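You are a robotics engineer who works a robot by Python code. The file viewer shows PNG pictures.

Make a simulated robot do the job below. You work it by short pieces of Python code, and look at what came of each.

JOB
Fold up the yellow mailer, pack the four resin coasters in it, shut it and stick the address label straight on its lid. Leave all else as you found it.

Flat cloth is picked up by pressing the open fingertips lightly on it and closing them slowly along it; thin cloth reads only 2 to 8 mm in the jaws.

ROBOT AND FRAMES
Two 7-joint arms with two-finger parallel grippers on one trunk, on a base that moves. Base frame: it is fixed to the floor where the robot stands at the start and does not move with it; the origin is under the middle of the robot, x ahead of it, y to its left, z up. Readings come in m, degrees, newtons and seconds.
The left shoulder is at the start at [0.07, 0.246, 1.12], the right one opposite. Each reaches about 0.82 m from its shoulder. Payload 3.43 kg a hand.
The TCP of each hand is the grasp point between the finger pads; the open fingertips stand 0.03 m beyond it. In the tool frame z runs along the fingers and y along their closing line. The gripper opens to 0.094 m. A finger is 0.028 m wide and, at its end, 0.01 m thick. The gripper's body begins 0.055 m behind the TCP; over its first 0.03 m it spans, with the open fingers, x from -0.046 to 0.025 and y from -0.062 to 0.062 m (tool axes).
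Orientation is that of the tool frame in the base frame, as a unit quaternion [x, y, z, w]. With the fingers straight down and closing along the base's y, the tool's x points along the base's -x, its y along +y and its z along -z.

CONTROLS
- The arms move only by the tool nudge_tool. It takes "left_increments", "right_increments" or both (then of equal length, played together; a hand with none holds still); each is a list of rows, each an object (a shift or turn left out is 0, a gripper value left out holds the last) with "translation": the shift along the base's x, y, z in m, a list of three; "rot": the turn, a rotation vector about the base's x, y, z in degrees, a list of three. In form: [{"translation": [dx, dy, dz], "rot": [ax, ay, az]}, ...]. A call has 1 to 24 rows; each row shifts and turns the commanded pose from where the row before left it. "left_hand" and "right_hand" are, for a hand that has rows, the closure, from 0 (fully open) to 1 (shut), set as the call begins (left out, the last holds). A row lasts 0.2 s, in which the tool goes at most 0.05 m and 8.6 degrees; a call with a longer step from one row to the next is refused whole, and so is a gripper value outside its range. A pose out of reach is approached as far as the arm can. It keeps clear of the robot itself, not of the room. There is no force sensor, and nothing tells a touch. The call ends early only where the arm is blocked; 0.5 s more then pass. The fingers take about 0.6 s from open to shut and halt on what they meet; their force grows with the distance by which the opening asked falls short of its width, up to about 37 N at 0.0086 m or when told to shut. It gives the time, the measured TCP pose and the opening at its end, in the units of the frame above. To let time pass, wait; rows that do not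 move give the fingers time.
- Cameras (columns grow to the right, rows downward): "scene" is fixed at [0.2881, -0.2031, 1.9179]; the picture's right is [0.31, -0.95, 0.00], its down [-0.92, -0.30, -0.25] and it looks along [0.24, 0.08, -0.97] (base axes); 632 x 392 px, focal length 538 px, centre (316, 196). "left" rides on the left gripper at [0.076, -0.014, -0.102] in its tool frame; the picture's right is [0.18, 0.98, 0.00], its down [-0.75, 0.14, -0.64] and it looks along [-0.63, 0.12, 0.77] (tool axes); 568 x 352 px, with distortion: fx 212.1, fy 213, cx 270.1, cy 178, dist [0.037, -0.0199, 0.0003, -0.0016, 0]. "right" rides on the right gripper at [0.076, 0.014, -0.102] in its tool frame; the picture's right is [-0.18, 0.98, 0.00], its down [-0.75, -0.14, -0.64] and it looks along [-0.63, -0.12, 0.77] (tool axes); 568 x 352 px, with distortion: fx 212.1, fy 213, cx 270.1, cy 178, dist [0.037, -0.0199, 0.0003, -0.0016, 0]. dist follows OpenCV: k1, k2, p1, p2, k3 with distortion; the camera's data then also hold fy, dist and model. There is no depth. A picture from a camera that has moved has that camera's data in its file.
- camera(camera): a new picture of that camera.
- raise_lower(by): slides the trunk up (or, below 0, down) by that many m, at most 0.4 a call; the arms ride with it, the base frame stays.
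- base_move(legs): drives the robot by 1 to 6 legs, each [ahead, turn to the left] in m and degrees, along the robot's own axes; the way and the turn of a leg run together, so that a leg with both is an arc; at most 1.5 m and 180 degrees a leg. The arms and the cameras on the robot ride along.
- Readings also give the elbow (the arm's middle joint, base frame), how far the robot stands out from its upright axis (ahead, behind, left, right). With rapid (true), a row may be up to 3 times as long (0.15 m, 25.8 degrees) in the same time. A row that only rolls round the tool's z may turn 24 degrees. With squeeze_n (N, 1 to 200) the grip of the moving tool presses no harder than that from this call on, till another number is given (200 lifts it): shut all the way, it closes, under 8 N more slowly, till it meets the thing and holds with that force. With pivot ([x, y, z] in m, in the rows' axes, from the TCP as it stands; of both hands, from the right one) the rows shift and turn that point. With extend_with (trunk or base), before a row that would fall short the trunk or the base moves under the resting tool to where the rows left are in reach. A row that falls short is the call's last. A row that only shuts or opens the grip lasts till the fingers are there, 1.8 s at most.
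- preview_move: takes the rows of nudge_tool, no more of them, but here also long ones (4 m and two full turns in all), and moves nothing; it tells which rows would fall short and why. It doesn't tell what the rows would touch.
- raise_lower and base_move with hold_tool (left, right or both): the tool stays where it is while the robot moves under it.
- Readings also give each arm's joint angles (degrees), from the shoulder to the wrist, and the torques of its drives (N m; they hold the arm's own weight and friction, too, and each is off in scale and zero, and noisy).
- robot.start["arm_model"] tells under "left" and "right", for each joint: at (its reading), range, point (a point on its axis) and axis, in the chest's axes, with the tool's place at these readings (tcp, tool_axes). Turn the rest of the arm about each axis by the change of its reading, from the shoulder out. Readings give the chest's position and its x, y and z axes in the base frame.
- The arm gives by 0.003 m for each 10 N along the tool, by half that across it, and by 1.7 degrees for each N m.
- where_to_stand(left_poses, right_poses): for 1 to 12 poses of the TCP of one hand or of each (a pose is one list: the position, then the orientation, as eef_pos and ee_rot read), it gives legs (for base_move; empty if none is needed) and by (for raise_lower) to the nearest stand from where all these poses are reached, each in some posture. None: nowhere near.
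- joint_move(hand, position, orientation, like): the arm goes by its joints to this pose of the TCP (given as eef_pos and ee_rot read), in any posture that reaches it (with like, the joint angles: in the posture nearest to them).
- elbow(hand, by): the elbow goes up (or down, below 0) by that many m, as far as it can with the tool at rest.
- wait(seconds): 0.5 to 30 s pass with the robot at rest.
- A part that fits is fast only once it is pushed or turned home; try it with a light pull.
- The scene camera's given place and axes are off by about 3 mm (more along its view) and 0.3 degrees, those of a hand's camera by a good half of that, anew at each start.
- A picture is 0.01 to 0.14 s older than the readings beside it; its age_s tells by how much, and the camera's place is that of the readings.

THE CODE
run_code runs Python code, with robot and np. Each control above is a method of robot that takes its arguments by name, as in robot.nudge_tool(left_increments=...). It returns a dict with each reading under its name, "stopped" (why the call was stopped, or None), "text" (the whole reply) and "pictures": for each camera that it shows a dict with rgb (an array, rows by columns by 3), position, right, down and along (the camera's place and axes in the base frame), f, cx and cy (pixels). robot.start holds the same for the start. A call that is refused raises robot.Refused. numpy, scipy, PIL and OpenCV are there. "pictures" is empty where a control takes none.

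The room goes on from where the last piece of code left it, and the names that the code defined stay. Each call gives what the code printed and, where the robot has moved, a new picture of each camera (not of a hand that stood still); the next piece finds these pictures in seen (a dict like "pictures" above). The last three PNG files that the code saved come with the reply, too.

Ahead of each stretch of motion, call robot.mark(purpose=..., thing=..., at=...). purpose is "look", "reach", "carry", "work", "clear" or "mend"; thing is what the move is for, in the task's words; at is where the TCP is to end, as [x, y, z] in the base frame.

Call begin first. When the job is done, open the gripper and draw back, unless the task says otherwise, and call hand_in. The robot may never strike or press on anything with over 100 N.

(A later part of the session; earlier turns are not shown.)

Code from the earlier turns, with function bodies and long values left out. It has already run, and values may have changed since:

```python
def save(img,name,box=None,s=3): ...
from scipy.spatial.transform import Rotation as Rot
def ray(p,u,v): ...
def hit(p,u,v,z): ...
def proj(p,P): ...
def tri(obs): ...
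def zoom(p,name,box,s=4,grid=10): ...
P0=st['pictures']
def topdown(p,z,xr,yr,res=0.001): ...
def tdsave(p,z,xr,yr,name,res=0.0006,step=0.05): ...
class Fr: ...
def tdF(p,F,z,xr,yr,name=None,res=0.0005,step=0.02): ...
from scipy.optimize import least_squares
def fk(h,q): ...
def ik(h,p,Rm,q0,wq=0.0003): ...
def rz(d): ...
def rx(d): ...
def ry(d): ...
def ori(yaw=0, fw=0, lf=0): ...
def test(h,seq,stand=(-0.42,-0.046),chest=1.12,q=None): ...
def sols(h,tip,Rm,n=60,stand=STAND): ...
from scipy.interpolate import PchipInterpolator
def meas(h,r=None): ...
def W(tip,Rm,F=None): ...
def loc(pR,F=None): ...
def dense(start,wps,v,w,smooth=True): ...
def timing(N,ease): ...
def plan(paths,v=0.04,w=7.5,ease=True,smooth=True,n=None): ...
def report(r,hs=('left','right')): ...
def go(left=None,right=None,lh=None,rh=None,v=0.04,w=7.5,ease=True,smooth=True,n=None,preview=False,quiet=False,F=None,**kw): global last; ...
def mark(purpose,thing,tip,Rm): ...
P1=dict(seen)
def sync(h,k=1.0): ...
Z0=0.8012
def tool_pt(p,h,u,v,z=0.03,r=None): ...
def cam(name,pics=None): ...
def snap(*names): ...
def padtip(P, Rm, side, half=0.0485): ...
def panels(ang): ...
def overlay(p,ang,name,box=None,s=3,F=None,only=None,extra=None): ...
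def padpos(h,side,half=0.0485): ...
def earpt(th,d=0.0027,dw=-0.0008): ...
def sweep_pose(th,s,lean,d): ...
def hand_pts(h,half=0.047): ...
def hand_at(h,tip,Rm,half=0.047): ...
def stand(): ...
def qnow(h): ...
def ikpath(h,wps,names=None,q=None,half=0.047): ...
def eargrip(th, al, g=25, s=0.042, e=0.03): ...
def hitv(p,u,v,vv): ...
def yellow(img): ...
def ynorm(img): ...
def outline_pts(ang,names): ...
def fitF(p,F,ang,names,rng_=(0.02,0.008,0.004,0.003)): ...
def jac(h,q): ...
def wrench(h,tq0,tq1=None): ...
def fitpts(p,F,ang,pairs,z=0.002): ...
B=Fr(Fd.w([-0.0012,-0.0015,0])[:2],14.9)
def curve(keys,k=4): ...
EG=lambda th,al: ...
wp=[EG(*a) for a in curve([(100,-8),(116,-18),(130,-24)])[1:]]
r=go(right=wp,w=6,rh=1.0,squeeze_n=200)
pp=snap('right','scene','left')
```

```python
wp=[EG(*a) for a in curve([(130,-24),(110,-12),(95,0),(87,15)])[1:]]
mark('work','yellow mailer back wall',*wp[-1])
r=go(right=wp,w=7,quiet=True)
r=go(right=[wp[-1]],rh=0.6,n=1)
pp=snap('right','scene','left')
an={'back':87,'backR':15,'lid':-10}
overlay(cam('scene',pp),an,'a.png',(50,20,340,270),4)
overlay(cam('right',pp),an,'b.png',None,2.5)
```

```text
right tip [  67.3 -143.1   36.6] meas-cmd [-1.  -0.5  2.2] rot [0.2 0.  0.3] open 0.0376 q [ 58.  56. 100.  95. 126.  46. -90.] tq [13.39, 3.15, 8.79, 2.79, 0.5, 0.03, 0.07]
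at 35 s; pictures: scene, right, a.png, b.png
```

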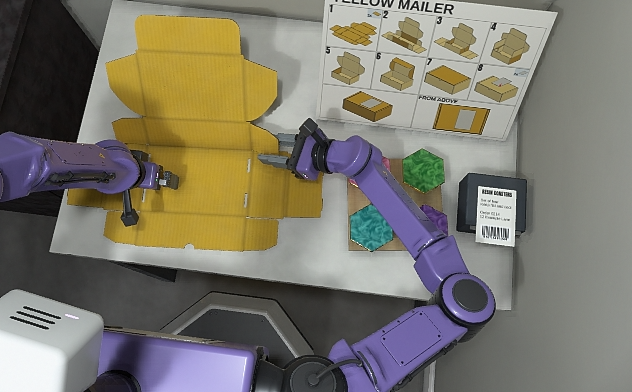

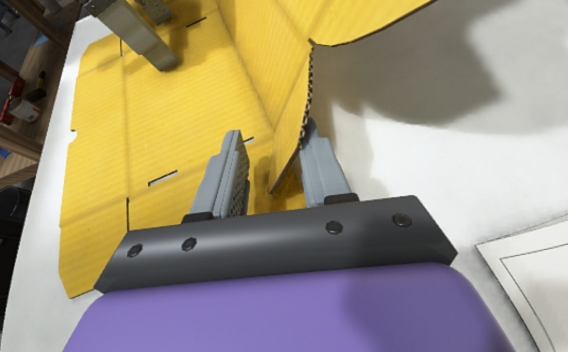

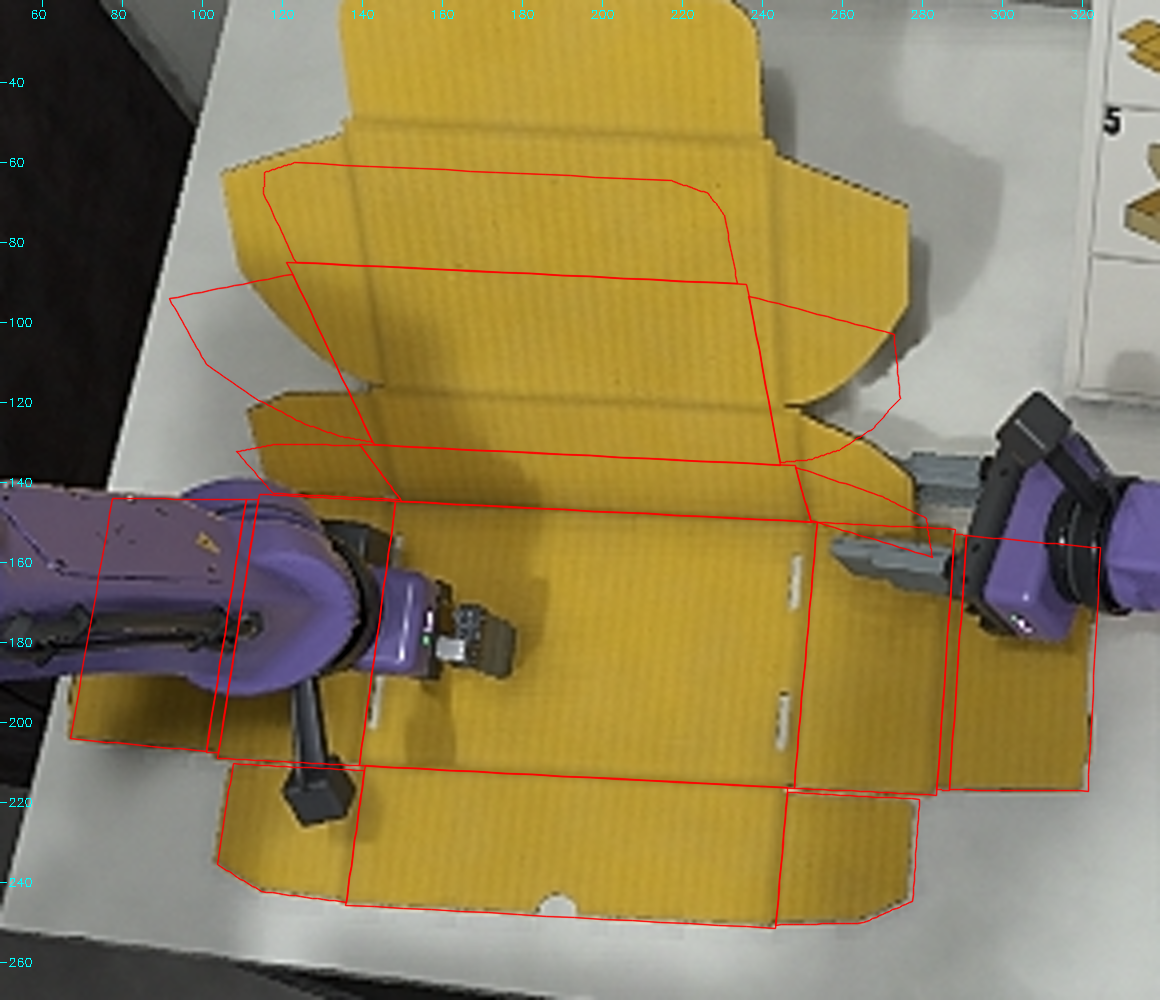

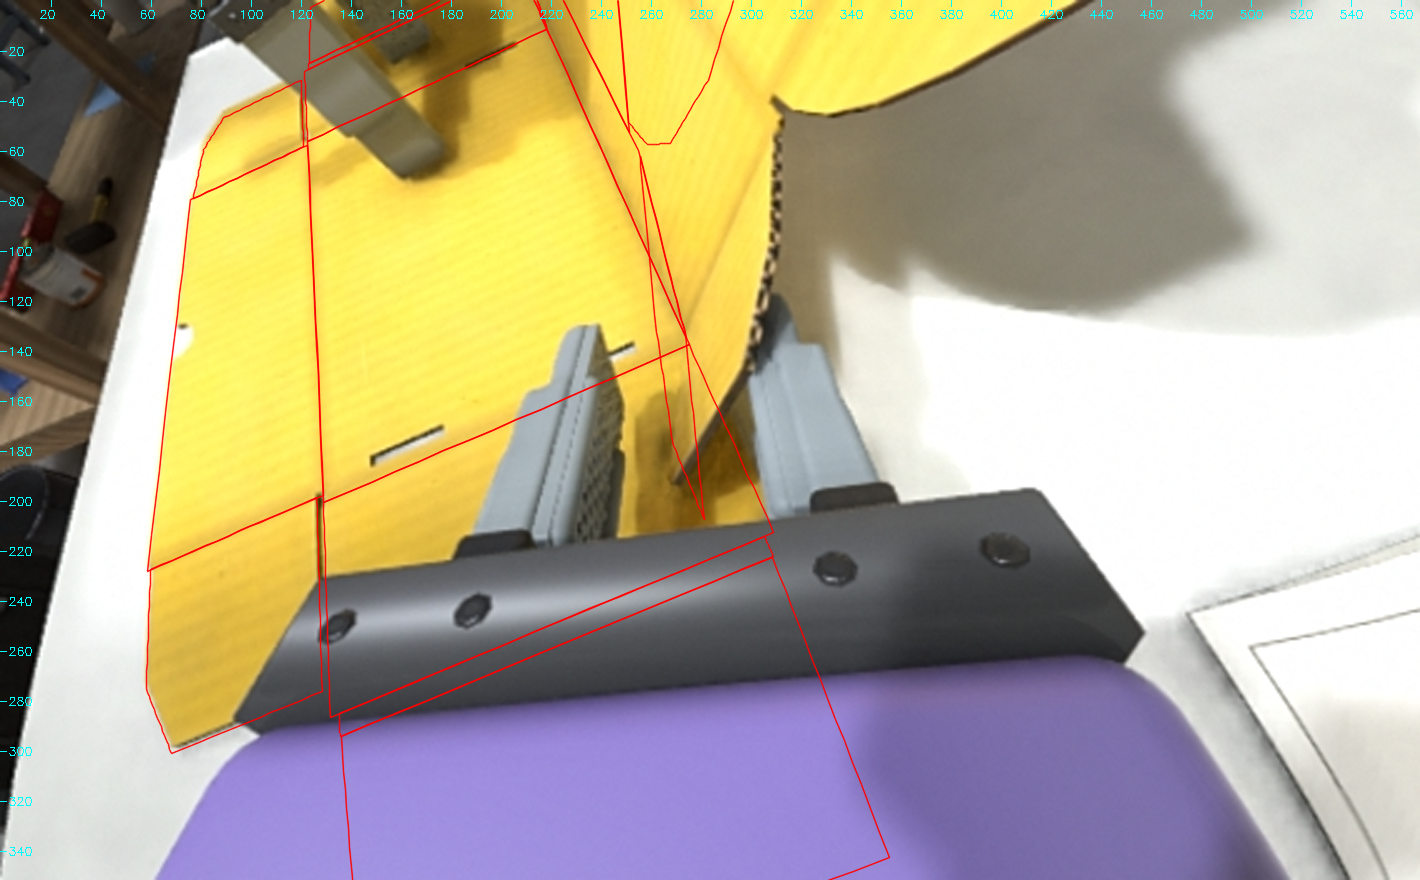

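```python
def fitang(obs,ang,keys,F=None,freeF=False):
    F=F or B
    def mk(x):
        a=dict(ang); a.update(dict(zip(keys,x)))
        F2=Fr(F.c[:2]+x[-3:-1]*0.001,F.deg+x[-1]) if freeF else F
        return a,F2
    def f(x):
        a,F2=mk(x); pl=panels(a)
        return np.concatenate([proj(p,F2.w(pl[n][i])+[0,0,Z0])[0]-uv for p,n,i,uv in obs])
    s=least_squares(f,[float(ang.get(k,0)) for k in keys]+([0,0,0] if freeF else [])); a,F2=mk(s.x)
    print({k:round(float(a[k]),1) for k in keys},'res',s.fun.round(1),(F.l(F2.c),F2.deg) if freeF else ''); return a,F2
Ps=cam('scene',pp); Pr=cam('right',pp)
obs=[(Ps,'backL',2,(111,121.5)),(Ps,'lid',1,(242.8,54.5)),(Ps,'lid',2,(135.5,49)),(Ps,'dustR',5,(276.3,70.5)),(Ps,'dustL',5,(104.3,62.3)),(Pr,'back',1,(311,46)),(Pr,'backR',1,(270,193))]
an,_=fitang(obs,{'back':60,'lid':-10,'backR':30},['back','lid','backR'])
overlay(Ps,an,'a.png',(50,0,340,270),4); overlay(Pr,an,'b.png',(180,0,440,230),5)
```

```text
{'back': 57.7, 'lid': -7.2, 'backR': 24.9} res [ 1.2  0.3  0.9 -0.   0.3  0.3  1.2  1.   1.3  0.9  0.7  6.  -1.5  6.5]
at 35 s; pictures: a.png, b.png
```

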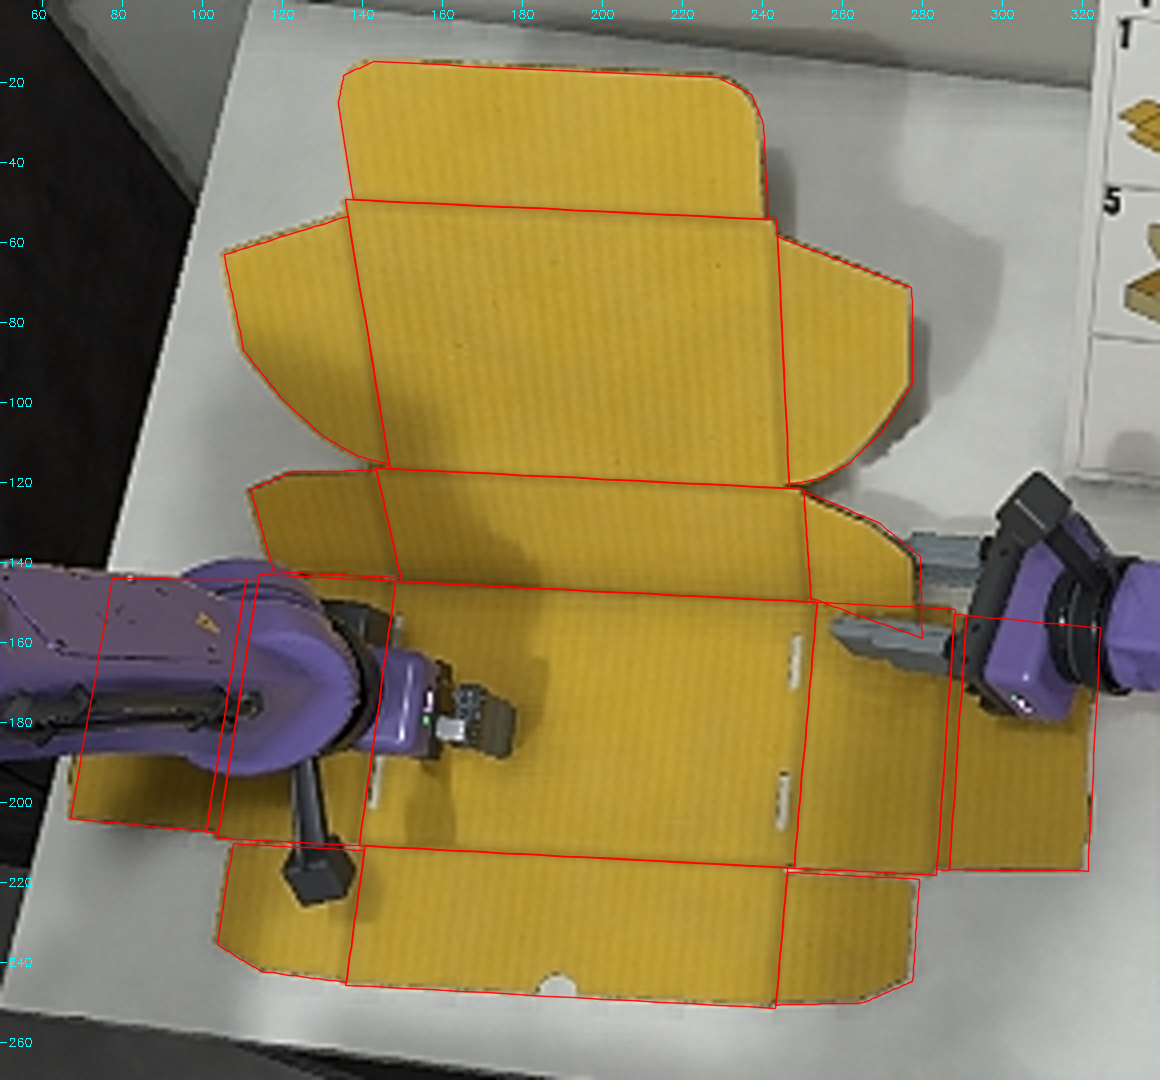

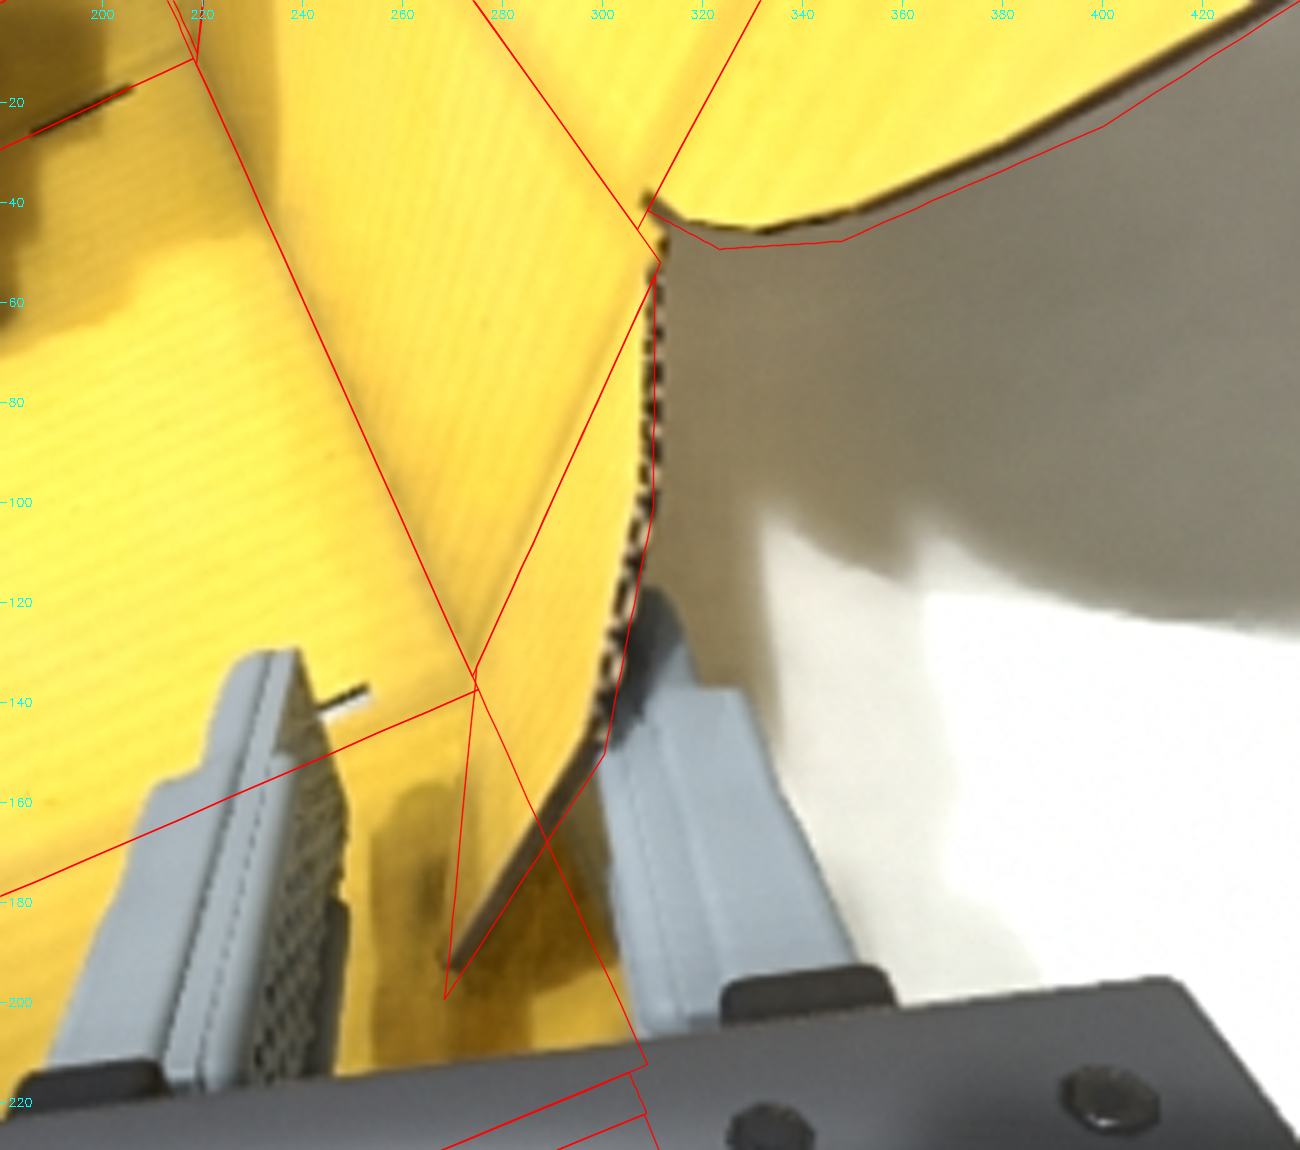

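```python
seq=[(87,15),(55,15),(75,8),(95,-5),(115,-18),(135,-30),(155,-42),(178,-52)]
for g in (25,10):
    print('gamma',g)
    ikpath('right',[eargrip(*a,g=g,s=0.035,e=0.031) for a in seq],seq,half=0.003)
for g,al in ((25,-52),(25,-80),(40,-50),(10,-50)):
    tip,Rm=eargrip(178,al,g=g,s=0.035,e=0.031); print(g,al)
    Rq=Rot.from_euler('z',B.deg-10.7,degrees=True).as_matrix()
    for m,q,el in sols('right',Rq@tip,Rq@Rm,30,stand=Rq@stand()):
        if q[5]>0: print('  ',round(m),np.round(q),el)
```

```text
gamma 25
(87, 15) [ 58.  56. 100.  95. 126.  45. -90.] err 0.0 elbow [-0.25 -0.5   0.23] wrist [ 0.022 -0.335  0.132] low [ 0.079 -0.152  0.023]
(55, 15) [ 69.  43.  93.  75. 124.  72. -73.] err 0.0 elbow [-0.2  -0.46  0.24] wrist [ 0.099 -0.335  0.14 ] low [ 0.113 -0.252  0.01 ]
(75, 8) [ 64.  47.  97.  80. 124.  66. -92.] err 0.0 elbow [-0.22 -0.48  0.23] wrist [ 0.077 -0.341  0.133] low [ 0.124 -0.248  0.018]
(95, -5) [  62.   46.   99.   78.  122.   72. -118.] err 0.0 elbow [-0.21 -0.47  0.22] wrist [ 0.083 -0.342  0.13 ] low [ 0.063 -0.151  0.022]
(115, -18) [  64.   46.   99.   80.  116.   73. -137.] err 0.0 elbow [-0.21 -0.47  0.23] wrist [ 0.085 -0.332  0.147] low [ 0.045 -0.253  0.019]
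(135, -30) [  67.   49.   98.   89.  107.   67. -145.] err 0.0 elbow [-0.22 -0.48  0.24] wrist [ 0.066 -0.312  0.173] low [ 0.064 -0.151  0.022]
(155, -42) [  69.   53.   95.  102.   92.   56. -143.] err 0.0 elbow [-0.23 -0.5   0.25] wrist [ 0.024 -0.284  0.195] low [ 0.061 -0.149  0.024]
(178, -52) [  65.   58.   95.  118.   57.   44. -125.] err 0.0 elbow [-0.25 -0.51  0.25] wrist [-0.047 -0.255  0.187] low [ 0.027 -0.138  0.014]
gamma 10
(87, 15) [  43.   53.  112.   90.  141.   51. -113.] err 0.0 elbow [-0.27 -0.49  0.18] wrist [ 0.014 -0.352  0.077] low [ 0.103 -0.247  0.004]
(55, 15) [ 57.  47. 102.  79. 135.  62. -80.] err 0.0 elbow [-0.23 -0.48  0.21] wrist [ 0.064 -0.352  0.098] low [ 0.1   -0.247 -0.011]
(75, 8) [  51.   46.  107.   77.  136.   67. -106.] err 0.0 elbow [-0.24 -0.47  0.19] wrist [ 0.06  -0.358  0.081] low [ 0.119 -0.243 -0.006]
(95, -5) [  54.   41.  106.   67.  129.   83. -134.] err 0.0 elbow [-0.21 -0.45  0.19] wrist [ 0.09  -0.359  0.076] low [ 0.023 -0.24   0.001]
(115, -18) [  59.   38.  103.   63.  120.   92. -155.] err 0.0 elbow [-0.19 -0.44  0.2 ] wrist [ 0.113 -0.348  0.1  ] low [ 0.054 -0.249 -0.004]
(135, -30) [  64.   40.  101.   71.  111.   88. -165.] err 0.0 elbow [-0.19 -0.45  0.22] wrist [ 0.11  -0.327  0.14 ] low [ 0.077 -0.25   0.01 ]
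(155, -42) [  67.   45.  100.   86.  100.   77. -164.] err 0.0 elbow [-0.2  -0.47  0.24] wrist [ 0.078 -0.297  0.182] low [ 0.061 -0.146  0.021]
(178, -52) [  66.   53.   98.  106.   79.   59. -152.] err 0.0 elbow [-0.23 -0.5   0.24] wrist [ 0.008 -0.265  0.199] low [ 0.026 -0.141  0.017]
25 -52
   26 [  42.   54.  120.  118.   50.   57. -136.] [-0.2394 -0.5184  0.1895]
   26 [  67.   59.   92.  118.   58.   43. -124.] [-0.214  -0.5291  0.2527]
   26 [  76.   58.   82.  118.   60.   39. -121.] [-0.2061 -0.5286  0.2736]
   26 [117.  42.  36. 118.  59.  10. -82.] [-0.1636 -0.4784  0.4003]
   21 [134.  -2.   6. 118. -80.  38.  75.] [-0.1482 -0.2865  0.4991]
   0 [134. -23.  -4. 118. -80.  58.  80.] [-0.165  -0.1869  0.4854]
   0 [134. -23.  -4. 118. -80.  59.  80.] [-0.1651 -0.1866  0.4852]
25 -80
   28 [  79.   42.   86.  116.   35.   81. -125.] [-0.1465 -0.4692  0.2742]
   28 [  90.   41.   75.  116.   42.   73. -118.] [-0.1387 -0.4644  0.3128]
   28 [  92.   40.   73.  116.   43.   72. -117.] [-0.1377 -0.4631  0.3188]
   28 [124.  22.  40. 116.  65.  39. -93.] [-0.1347 -0.3872  0.4536]
   28 [ 115.   29.   49.  116.   58.   50. -100.] [-0.1309 -0.4206  0.4144]
   22 [138.  -1.  24. 116.  79.  13. -75.] [-0.1621 -0.2827  0.5154]
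   21 [138.  -2.  24. 116.  80.  12. -74.] [-0.1639 -0.2775  0.5169]
   0 [  28.   22.  139.  116.  -12.  119. -172.] [-0.2267 -0.3902  0.0886]
40 -50
   19 [128.  14.  15. 125. -42.  43.  24.] [-0.1363 -0.3599  0.4709]
   19 [128.  15.  15. 125. -42.  42.  23.] [-0.1364 -0.3647  0.4691]
   19 [122.  29.  23. 125. -30.  35.   3.] [-0.144  -0.4287  0.4348]
   19 [115.  41.  32. 125. -17.  31. -19.] [-0.1581 -0.4743  0.3942]
   19 [109.  47.  39. 125.  -8.  31. -34.] [-0.1689 -0.4953  0.3674]
   19 [102.  52.  47. 125.  -0.  31. -48.] [-0.181  -0.5118  0.3396]
   19 [ 99.  53.  51. 125.   2.  32. -52.] [-0.1856 -0.5165  0.3297]
   19 [  37.   58.  116.  125.   21.   46. -107.] [-0.2597 -0.5287  0.1874]
   19 [  43.   59.  110.  125.   21.   44. -103.] [-0.2527 -0.5316  0.1996]
   19 [ 67.  61.  85. 125.  17.  38. -85.] [-0.2243 -0.5357  0.2514]
   0 [ -66.  138. -147.  125.  -15.   31.  -22.] [-0.1599 -0.4783  0.3896]
10 -50
   14 [  99.   49.   58.  106.  113.   36. -158.] [-0.1694 -0.5007  0.3377]
   1 [ 129.  -22.  -10.  106. -108.   68.   98.] [-0.1487 -0.1961  0.4688]
   0 [119.  35.  32. 106. 164.  24. 171.] [-0.1482 -0.4494  0.4162]
   0 [119.  35.  32. 106. 164.  24. 171.] [-0.1482 -0.4492  0.4163]
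   0 [118.  35.  32. 106. 163.  24. 172.] [-0.1485 -0.4507  0.4149]
at 35 s; pictures: none, as the robot has not moved
```

```python
EG=lambda th,al:eargrip(th,al,s=0.037,e=0.031)
mark('mend','yellow mailer back wall',*EG(60,18))
r=go(right=[EG(74,17),EG(60,18)],w=7)
pp=snap('right','scene')
an={'back':52,'backR':14,'lid':-7}
overlay(cam('scene',pp),an,'a.png',(50,0,340,270),4); overlay(cam('right',pp),an,'b.png',(140,0,440,230),4.5)
```

```text
right tip [  85.9 -142.1   37.9] meas-cmd [1.1 0.1 0.1] rot [-0.2 -0.2 -0.1] open 0.0373 q [ 68.  48.  93.  82. 123.  62. -69.] tq [15.58, 1.36, 8.84, 1.42, 0.6, 0.26, 0.03]
at 37 s; pictures: scene, right, a.png, b.png
```

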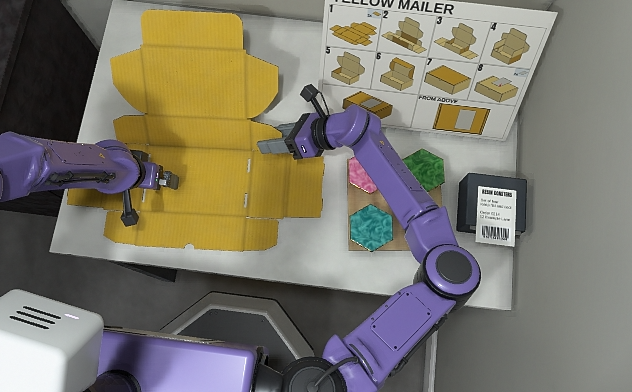

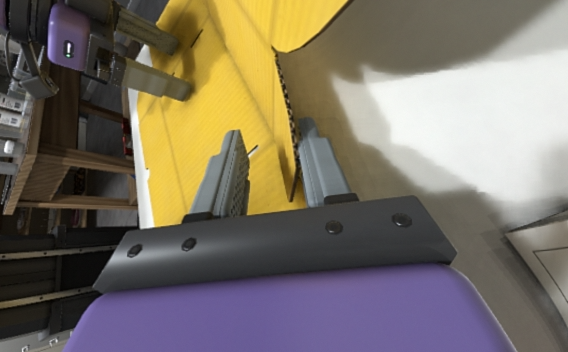

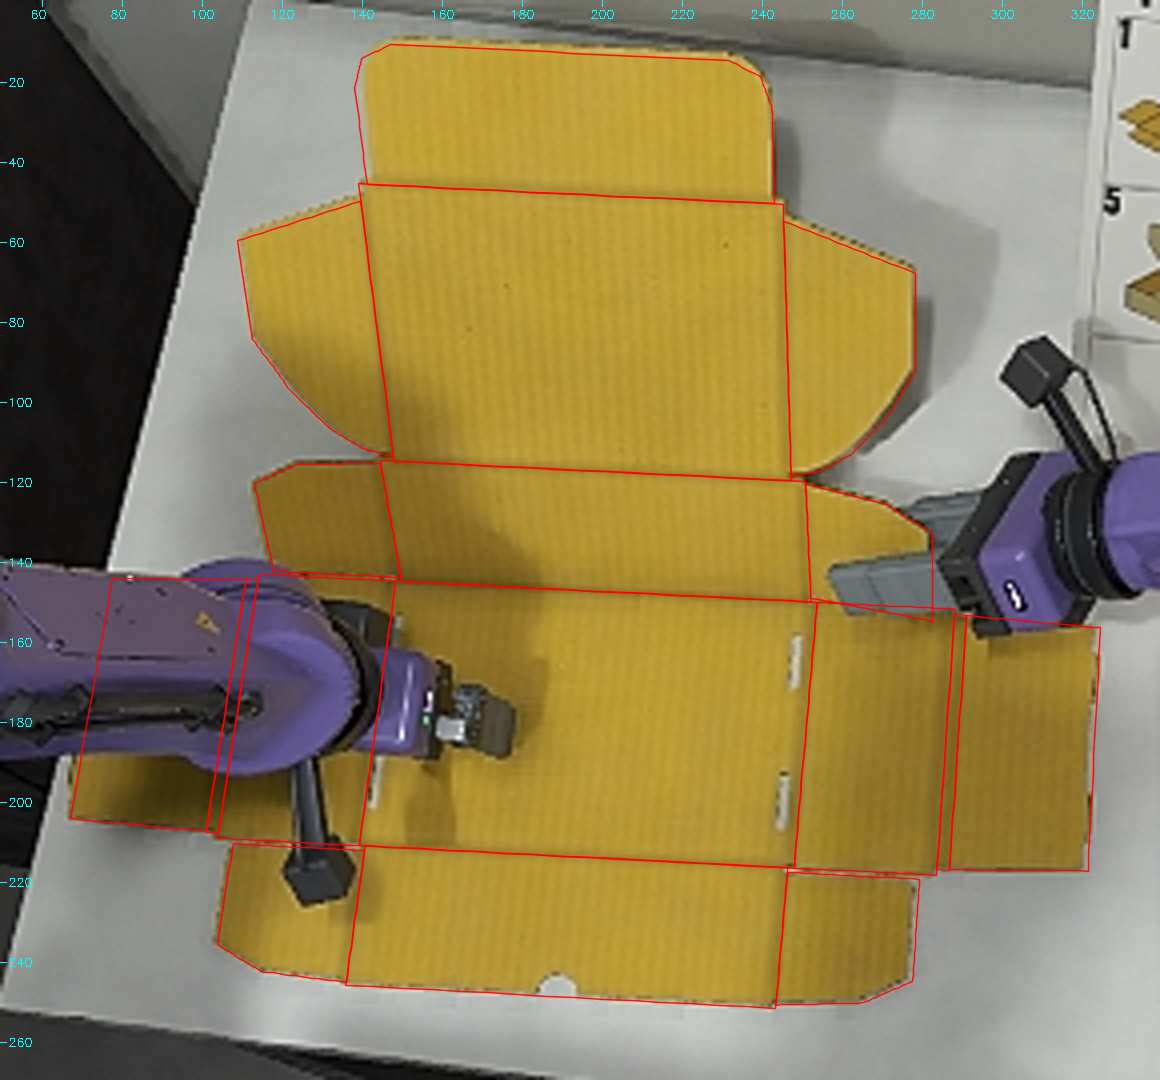

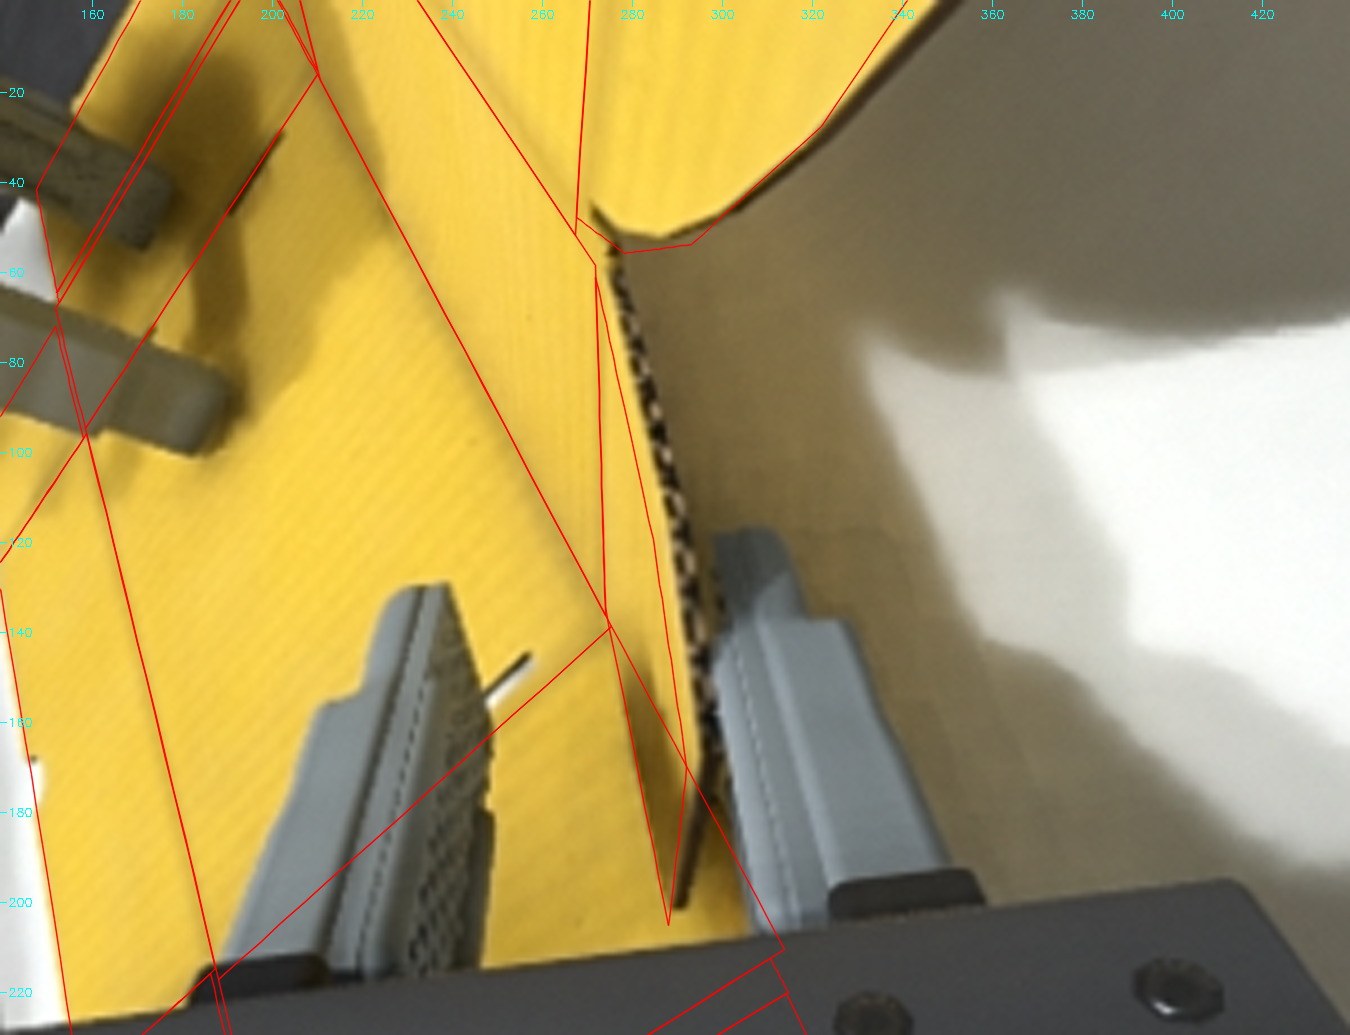

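```python
mark('work','yellow mailer back wall',*EG(55,16))
r=go(right=[EG(55,16)],rh=1.0,squeeze_n=30,n=5)
pp=snap('right')
overlay(cam('right',pp),{'back':55,'backR':16,'lid':-7},'b.png',(140,0,440,230),4.5)
LV0=ori(0,0)
lw=[((-0.004,0.10,0.016),ori(0,-9)),((0.0,0.18,0.025),ori(0,-4)),((0.0,0.262,0.016),LV0),((0.0,0.268,0.0),LV0)]
ikpath('left',lw)
go(left=lw,preview=True,v=0.03)
```

```text
right tip [  89.8 -143.5   35.1] meas-cmd [ 1.  -1.  -1.2] rot [-0.1  0.1 -0.1] open 0.0067 q [ 69.  44.  92.  76. 124.  70. -72.] tq [17.34, 0.39, 9.91, 1.64, 1.15, 0.26, -0.02]
0 [144.  -7.  14. 122. -23. -16.  49.] err 0.0 elbow [-0.17  0.17  0.53] wrist [-0.038  0.1    0.233] low [-0.018  0.147  0.014]
1 [144.   9.   6. 122. -25. -25.  40.] err 0.0 elbow [-0.17  0.25  0.54] wrist [-0.015  0.18   0.244] low [-0.014  0.227  0.024]
2 [144.  21.  -2. 118. -27. -32.  30.] err 0.0 elbow [-0.17  0.31  0.52] wrist [0.    0.262 0.236] low [0.014 0.309 0.016]
3 [141.  21.  -3. 117. -28. -30.  29.] err 0.0 elbow [-0.16  0.31  0.51] wrist [0.    0.268 0.22 ] low [0.014 0.315 0.   ]
8 rows; every row is in reach
at 38 s; pictures: scene, right, b.png
```

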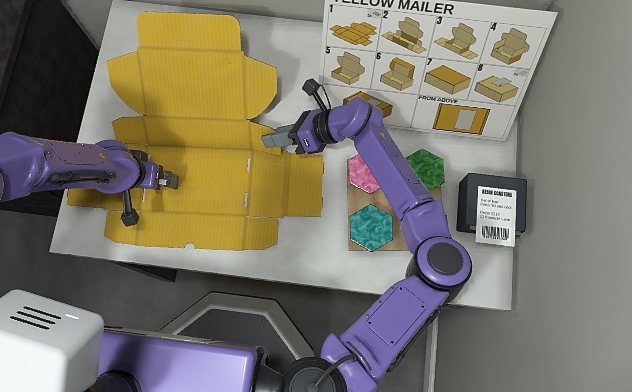

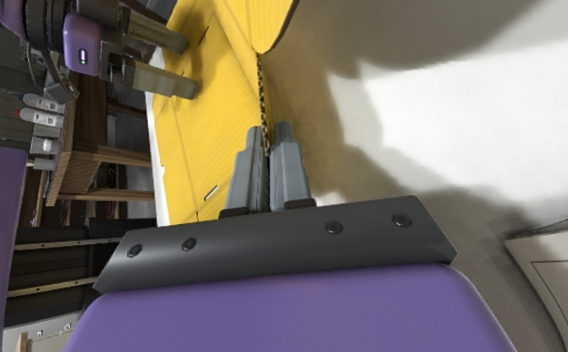

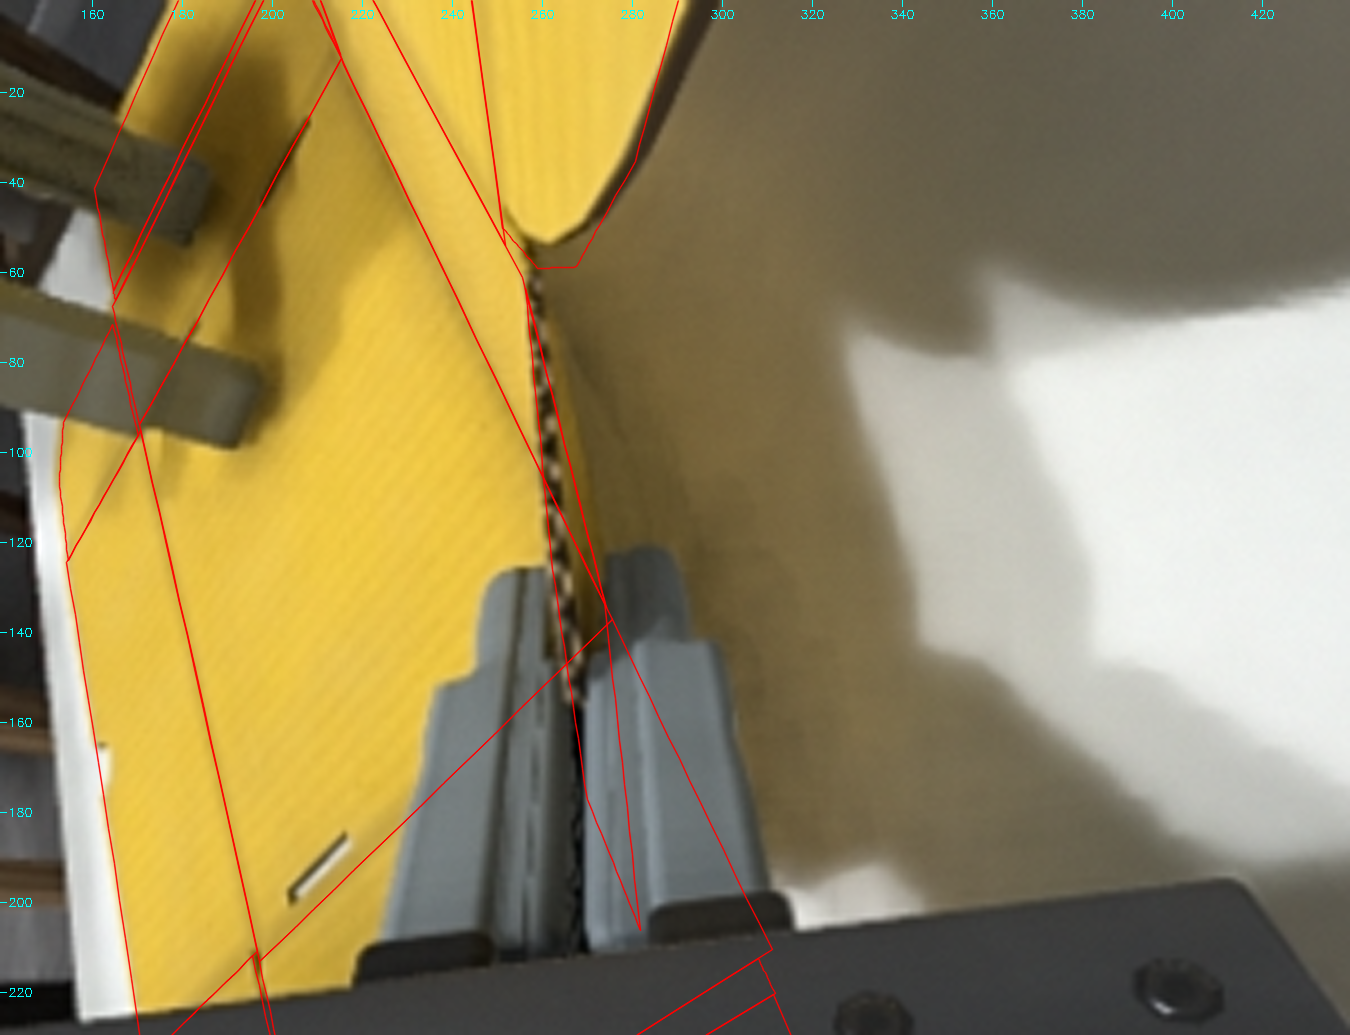

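```python
def bright(img,g=0.45): return (255*(img/255.0)**g).astype(np.uint8)
zoom(bright(P1['left']['rgb']),'a.png',(340,0,568,352),3.5)
zoom(bright(P0['left']['rgb']),'b.png',(340,0,568,352),3.5)
zoom(bright(P1['scene']['rgb']),'c.png',(0,0,200,300),4)
```

```text
at 38 s; pictures: a.png, b.png, c.png
```

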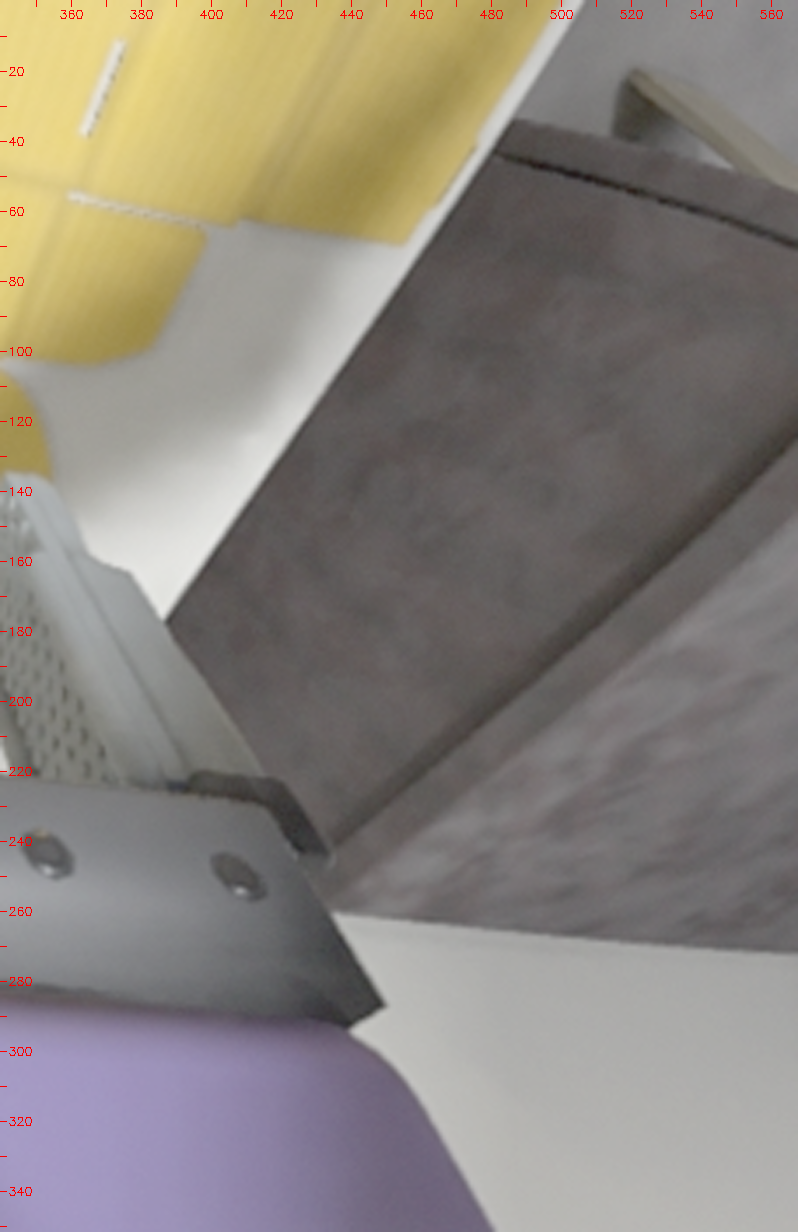

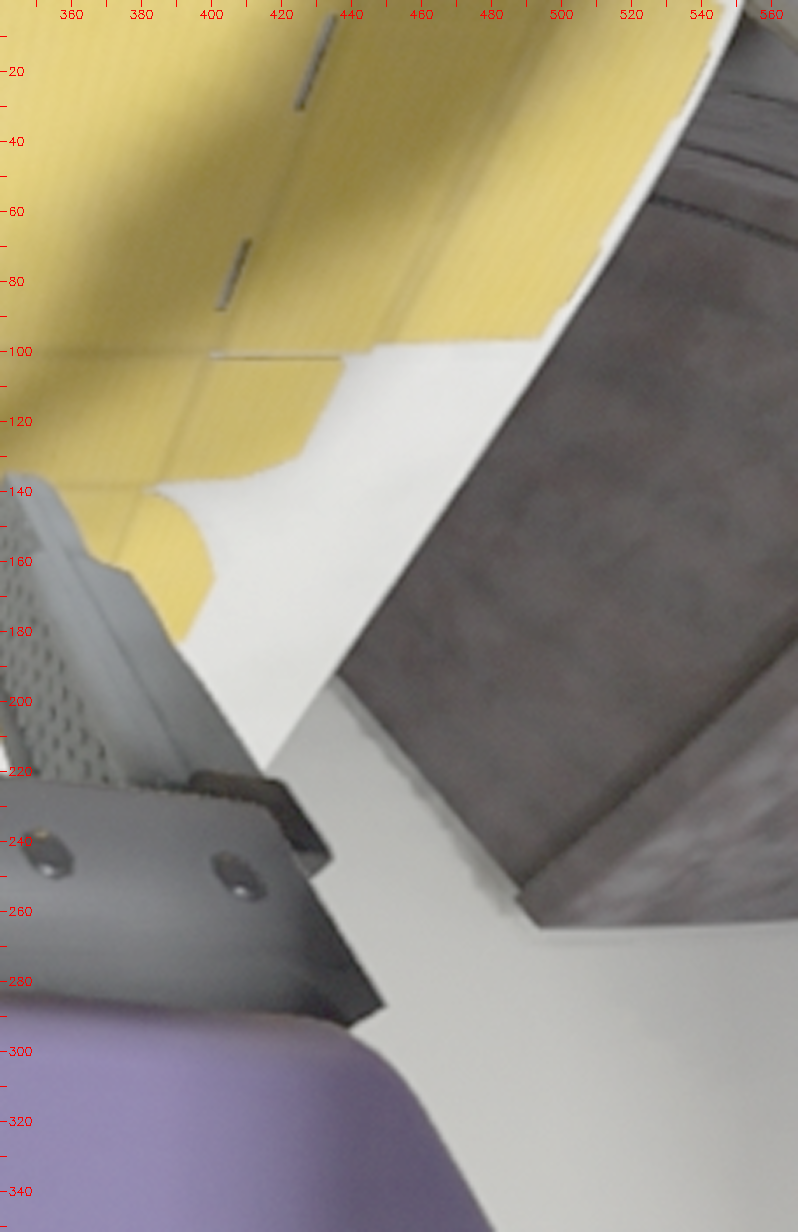

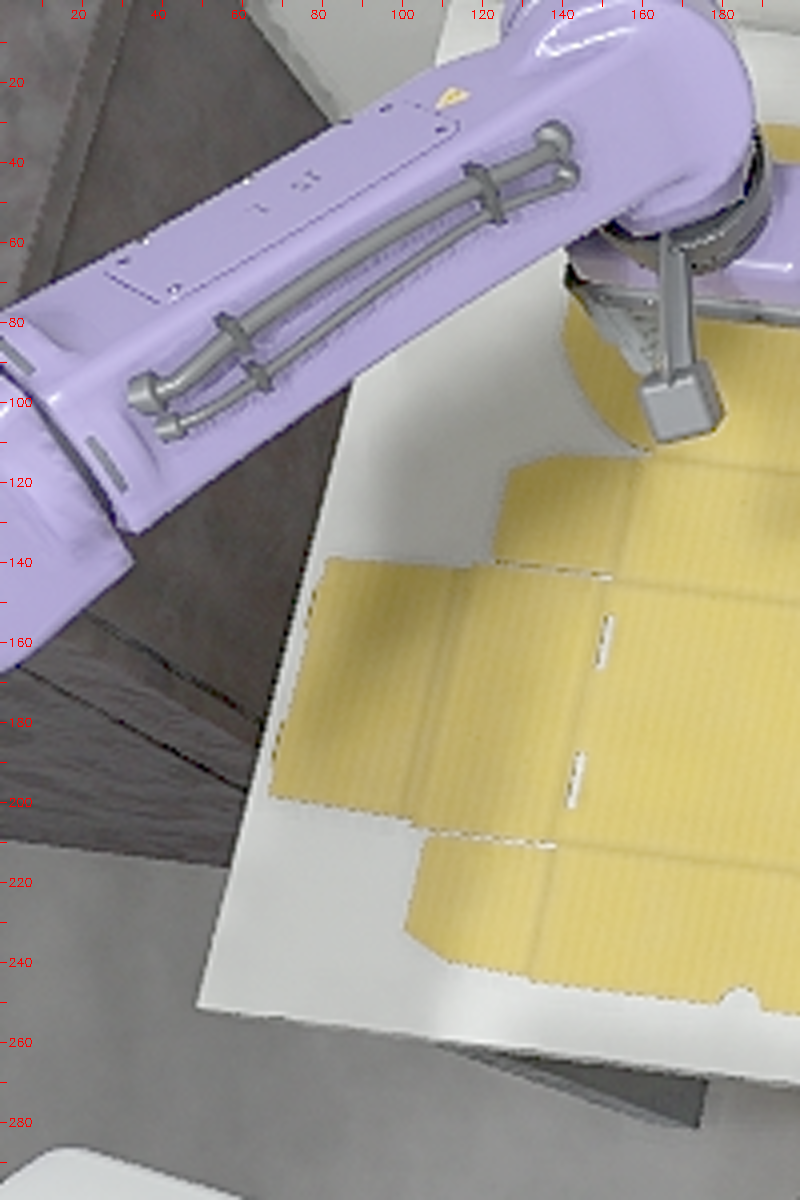

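```python
X,e=tri([(P0['left'],494,264.5),(P1['left'],433,260)]); print(B.l(X)-[0,0,Z0],e)
print(B.l(hit(P1['scene'],25,0,X[2])),B.l(hit(P1['scene'],1,72,X[2])))
for uv in [(49,251),(112,0),(511,309)]: print('table corner',B.l(hit(cam('scene',P1),*uv,Z0)))
```

```text
[0.4196 0.3642 0.1246] [np.float64(0.0006967132289149981), np.float64(0.0006967132289150583)]
[0.3413 0.3753 0.9258] [0.1733 0.3922 0.9258]
table corner [-0.1697  0.2929  0.8012]
table corner [0.4322 0.2506 0.8012]
table corner [-0.238  -0.6657  0.8012]
at 38 s; pictures: none, as the robot has not moved
```

```python
lw[-1]=((0.0,0.268,-0.001),LV0)
mark('reach','yellow mailer left flap',*lw[-1])
r=go(left=lw,v=0.03)
wp=[EG(*a) for a in curve([(55,16),(75,8),(95,-5),(115,-18),(135,-30),(155,-42)])[1:]]
go(right=wp,preview=True)
mark('work','yellow mailer back wall',*wp[-1])
r=go(right=wp,w=7,rh=1.0,squeeze_n=200)
pp=snap('right','scene','left')
an={'back':155,'backR':-42,'lid':-5}
overlay(cam('scene',pp),an,'a.png',(50,100,340,300),4); overlay(cam('right',pp),an,'b.png',None,2.5)
```

```text
left tip [ -2.2 267.5   1.9] meas-cmd [-2.2 -0.5  2.9] rot [-0.1  0.  -0.1] open 0.094 q [142.  22.  -2. 118. -30. -30.  31.] tq [11.44, -3.67, 1.92, -2.89, -0.14, -0.54, -0.16]
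17 rows; every row is in reach
right tip [  52.  -136.5   37.7] meas-cmd [ 2.2 -0.8  2.3] rot [ 0.4  1.2 -0.6] open 0.0092 q [  70.   54.   95.  102.   93.   56. -142.] tq [10.07, 1.23, 5.66, 2.66, -0.65, -0.2, -0.7]
at 45 s; pictures: scene, right, left, a.png, b.png
```

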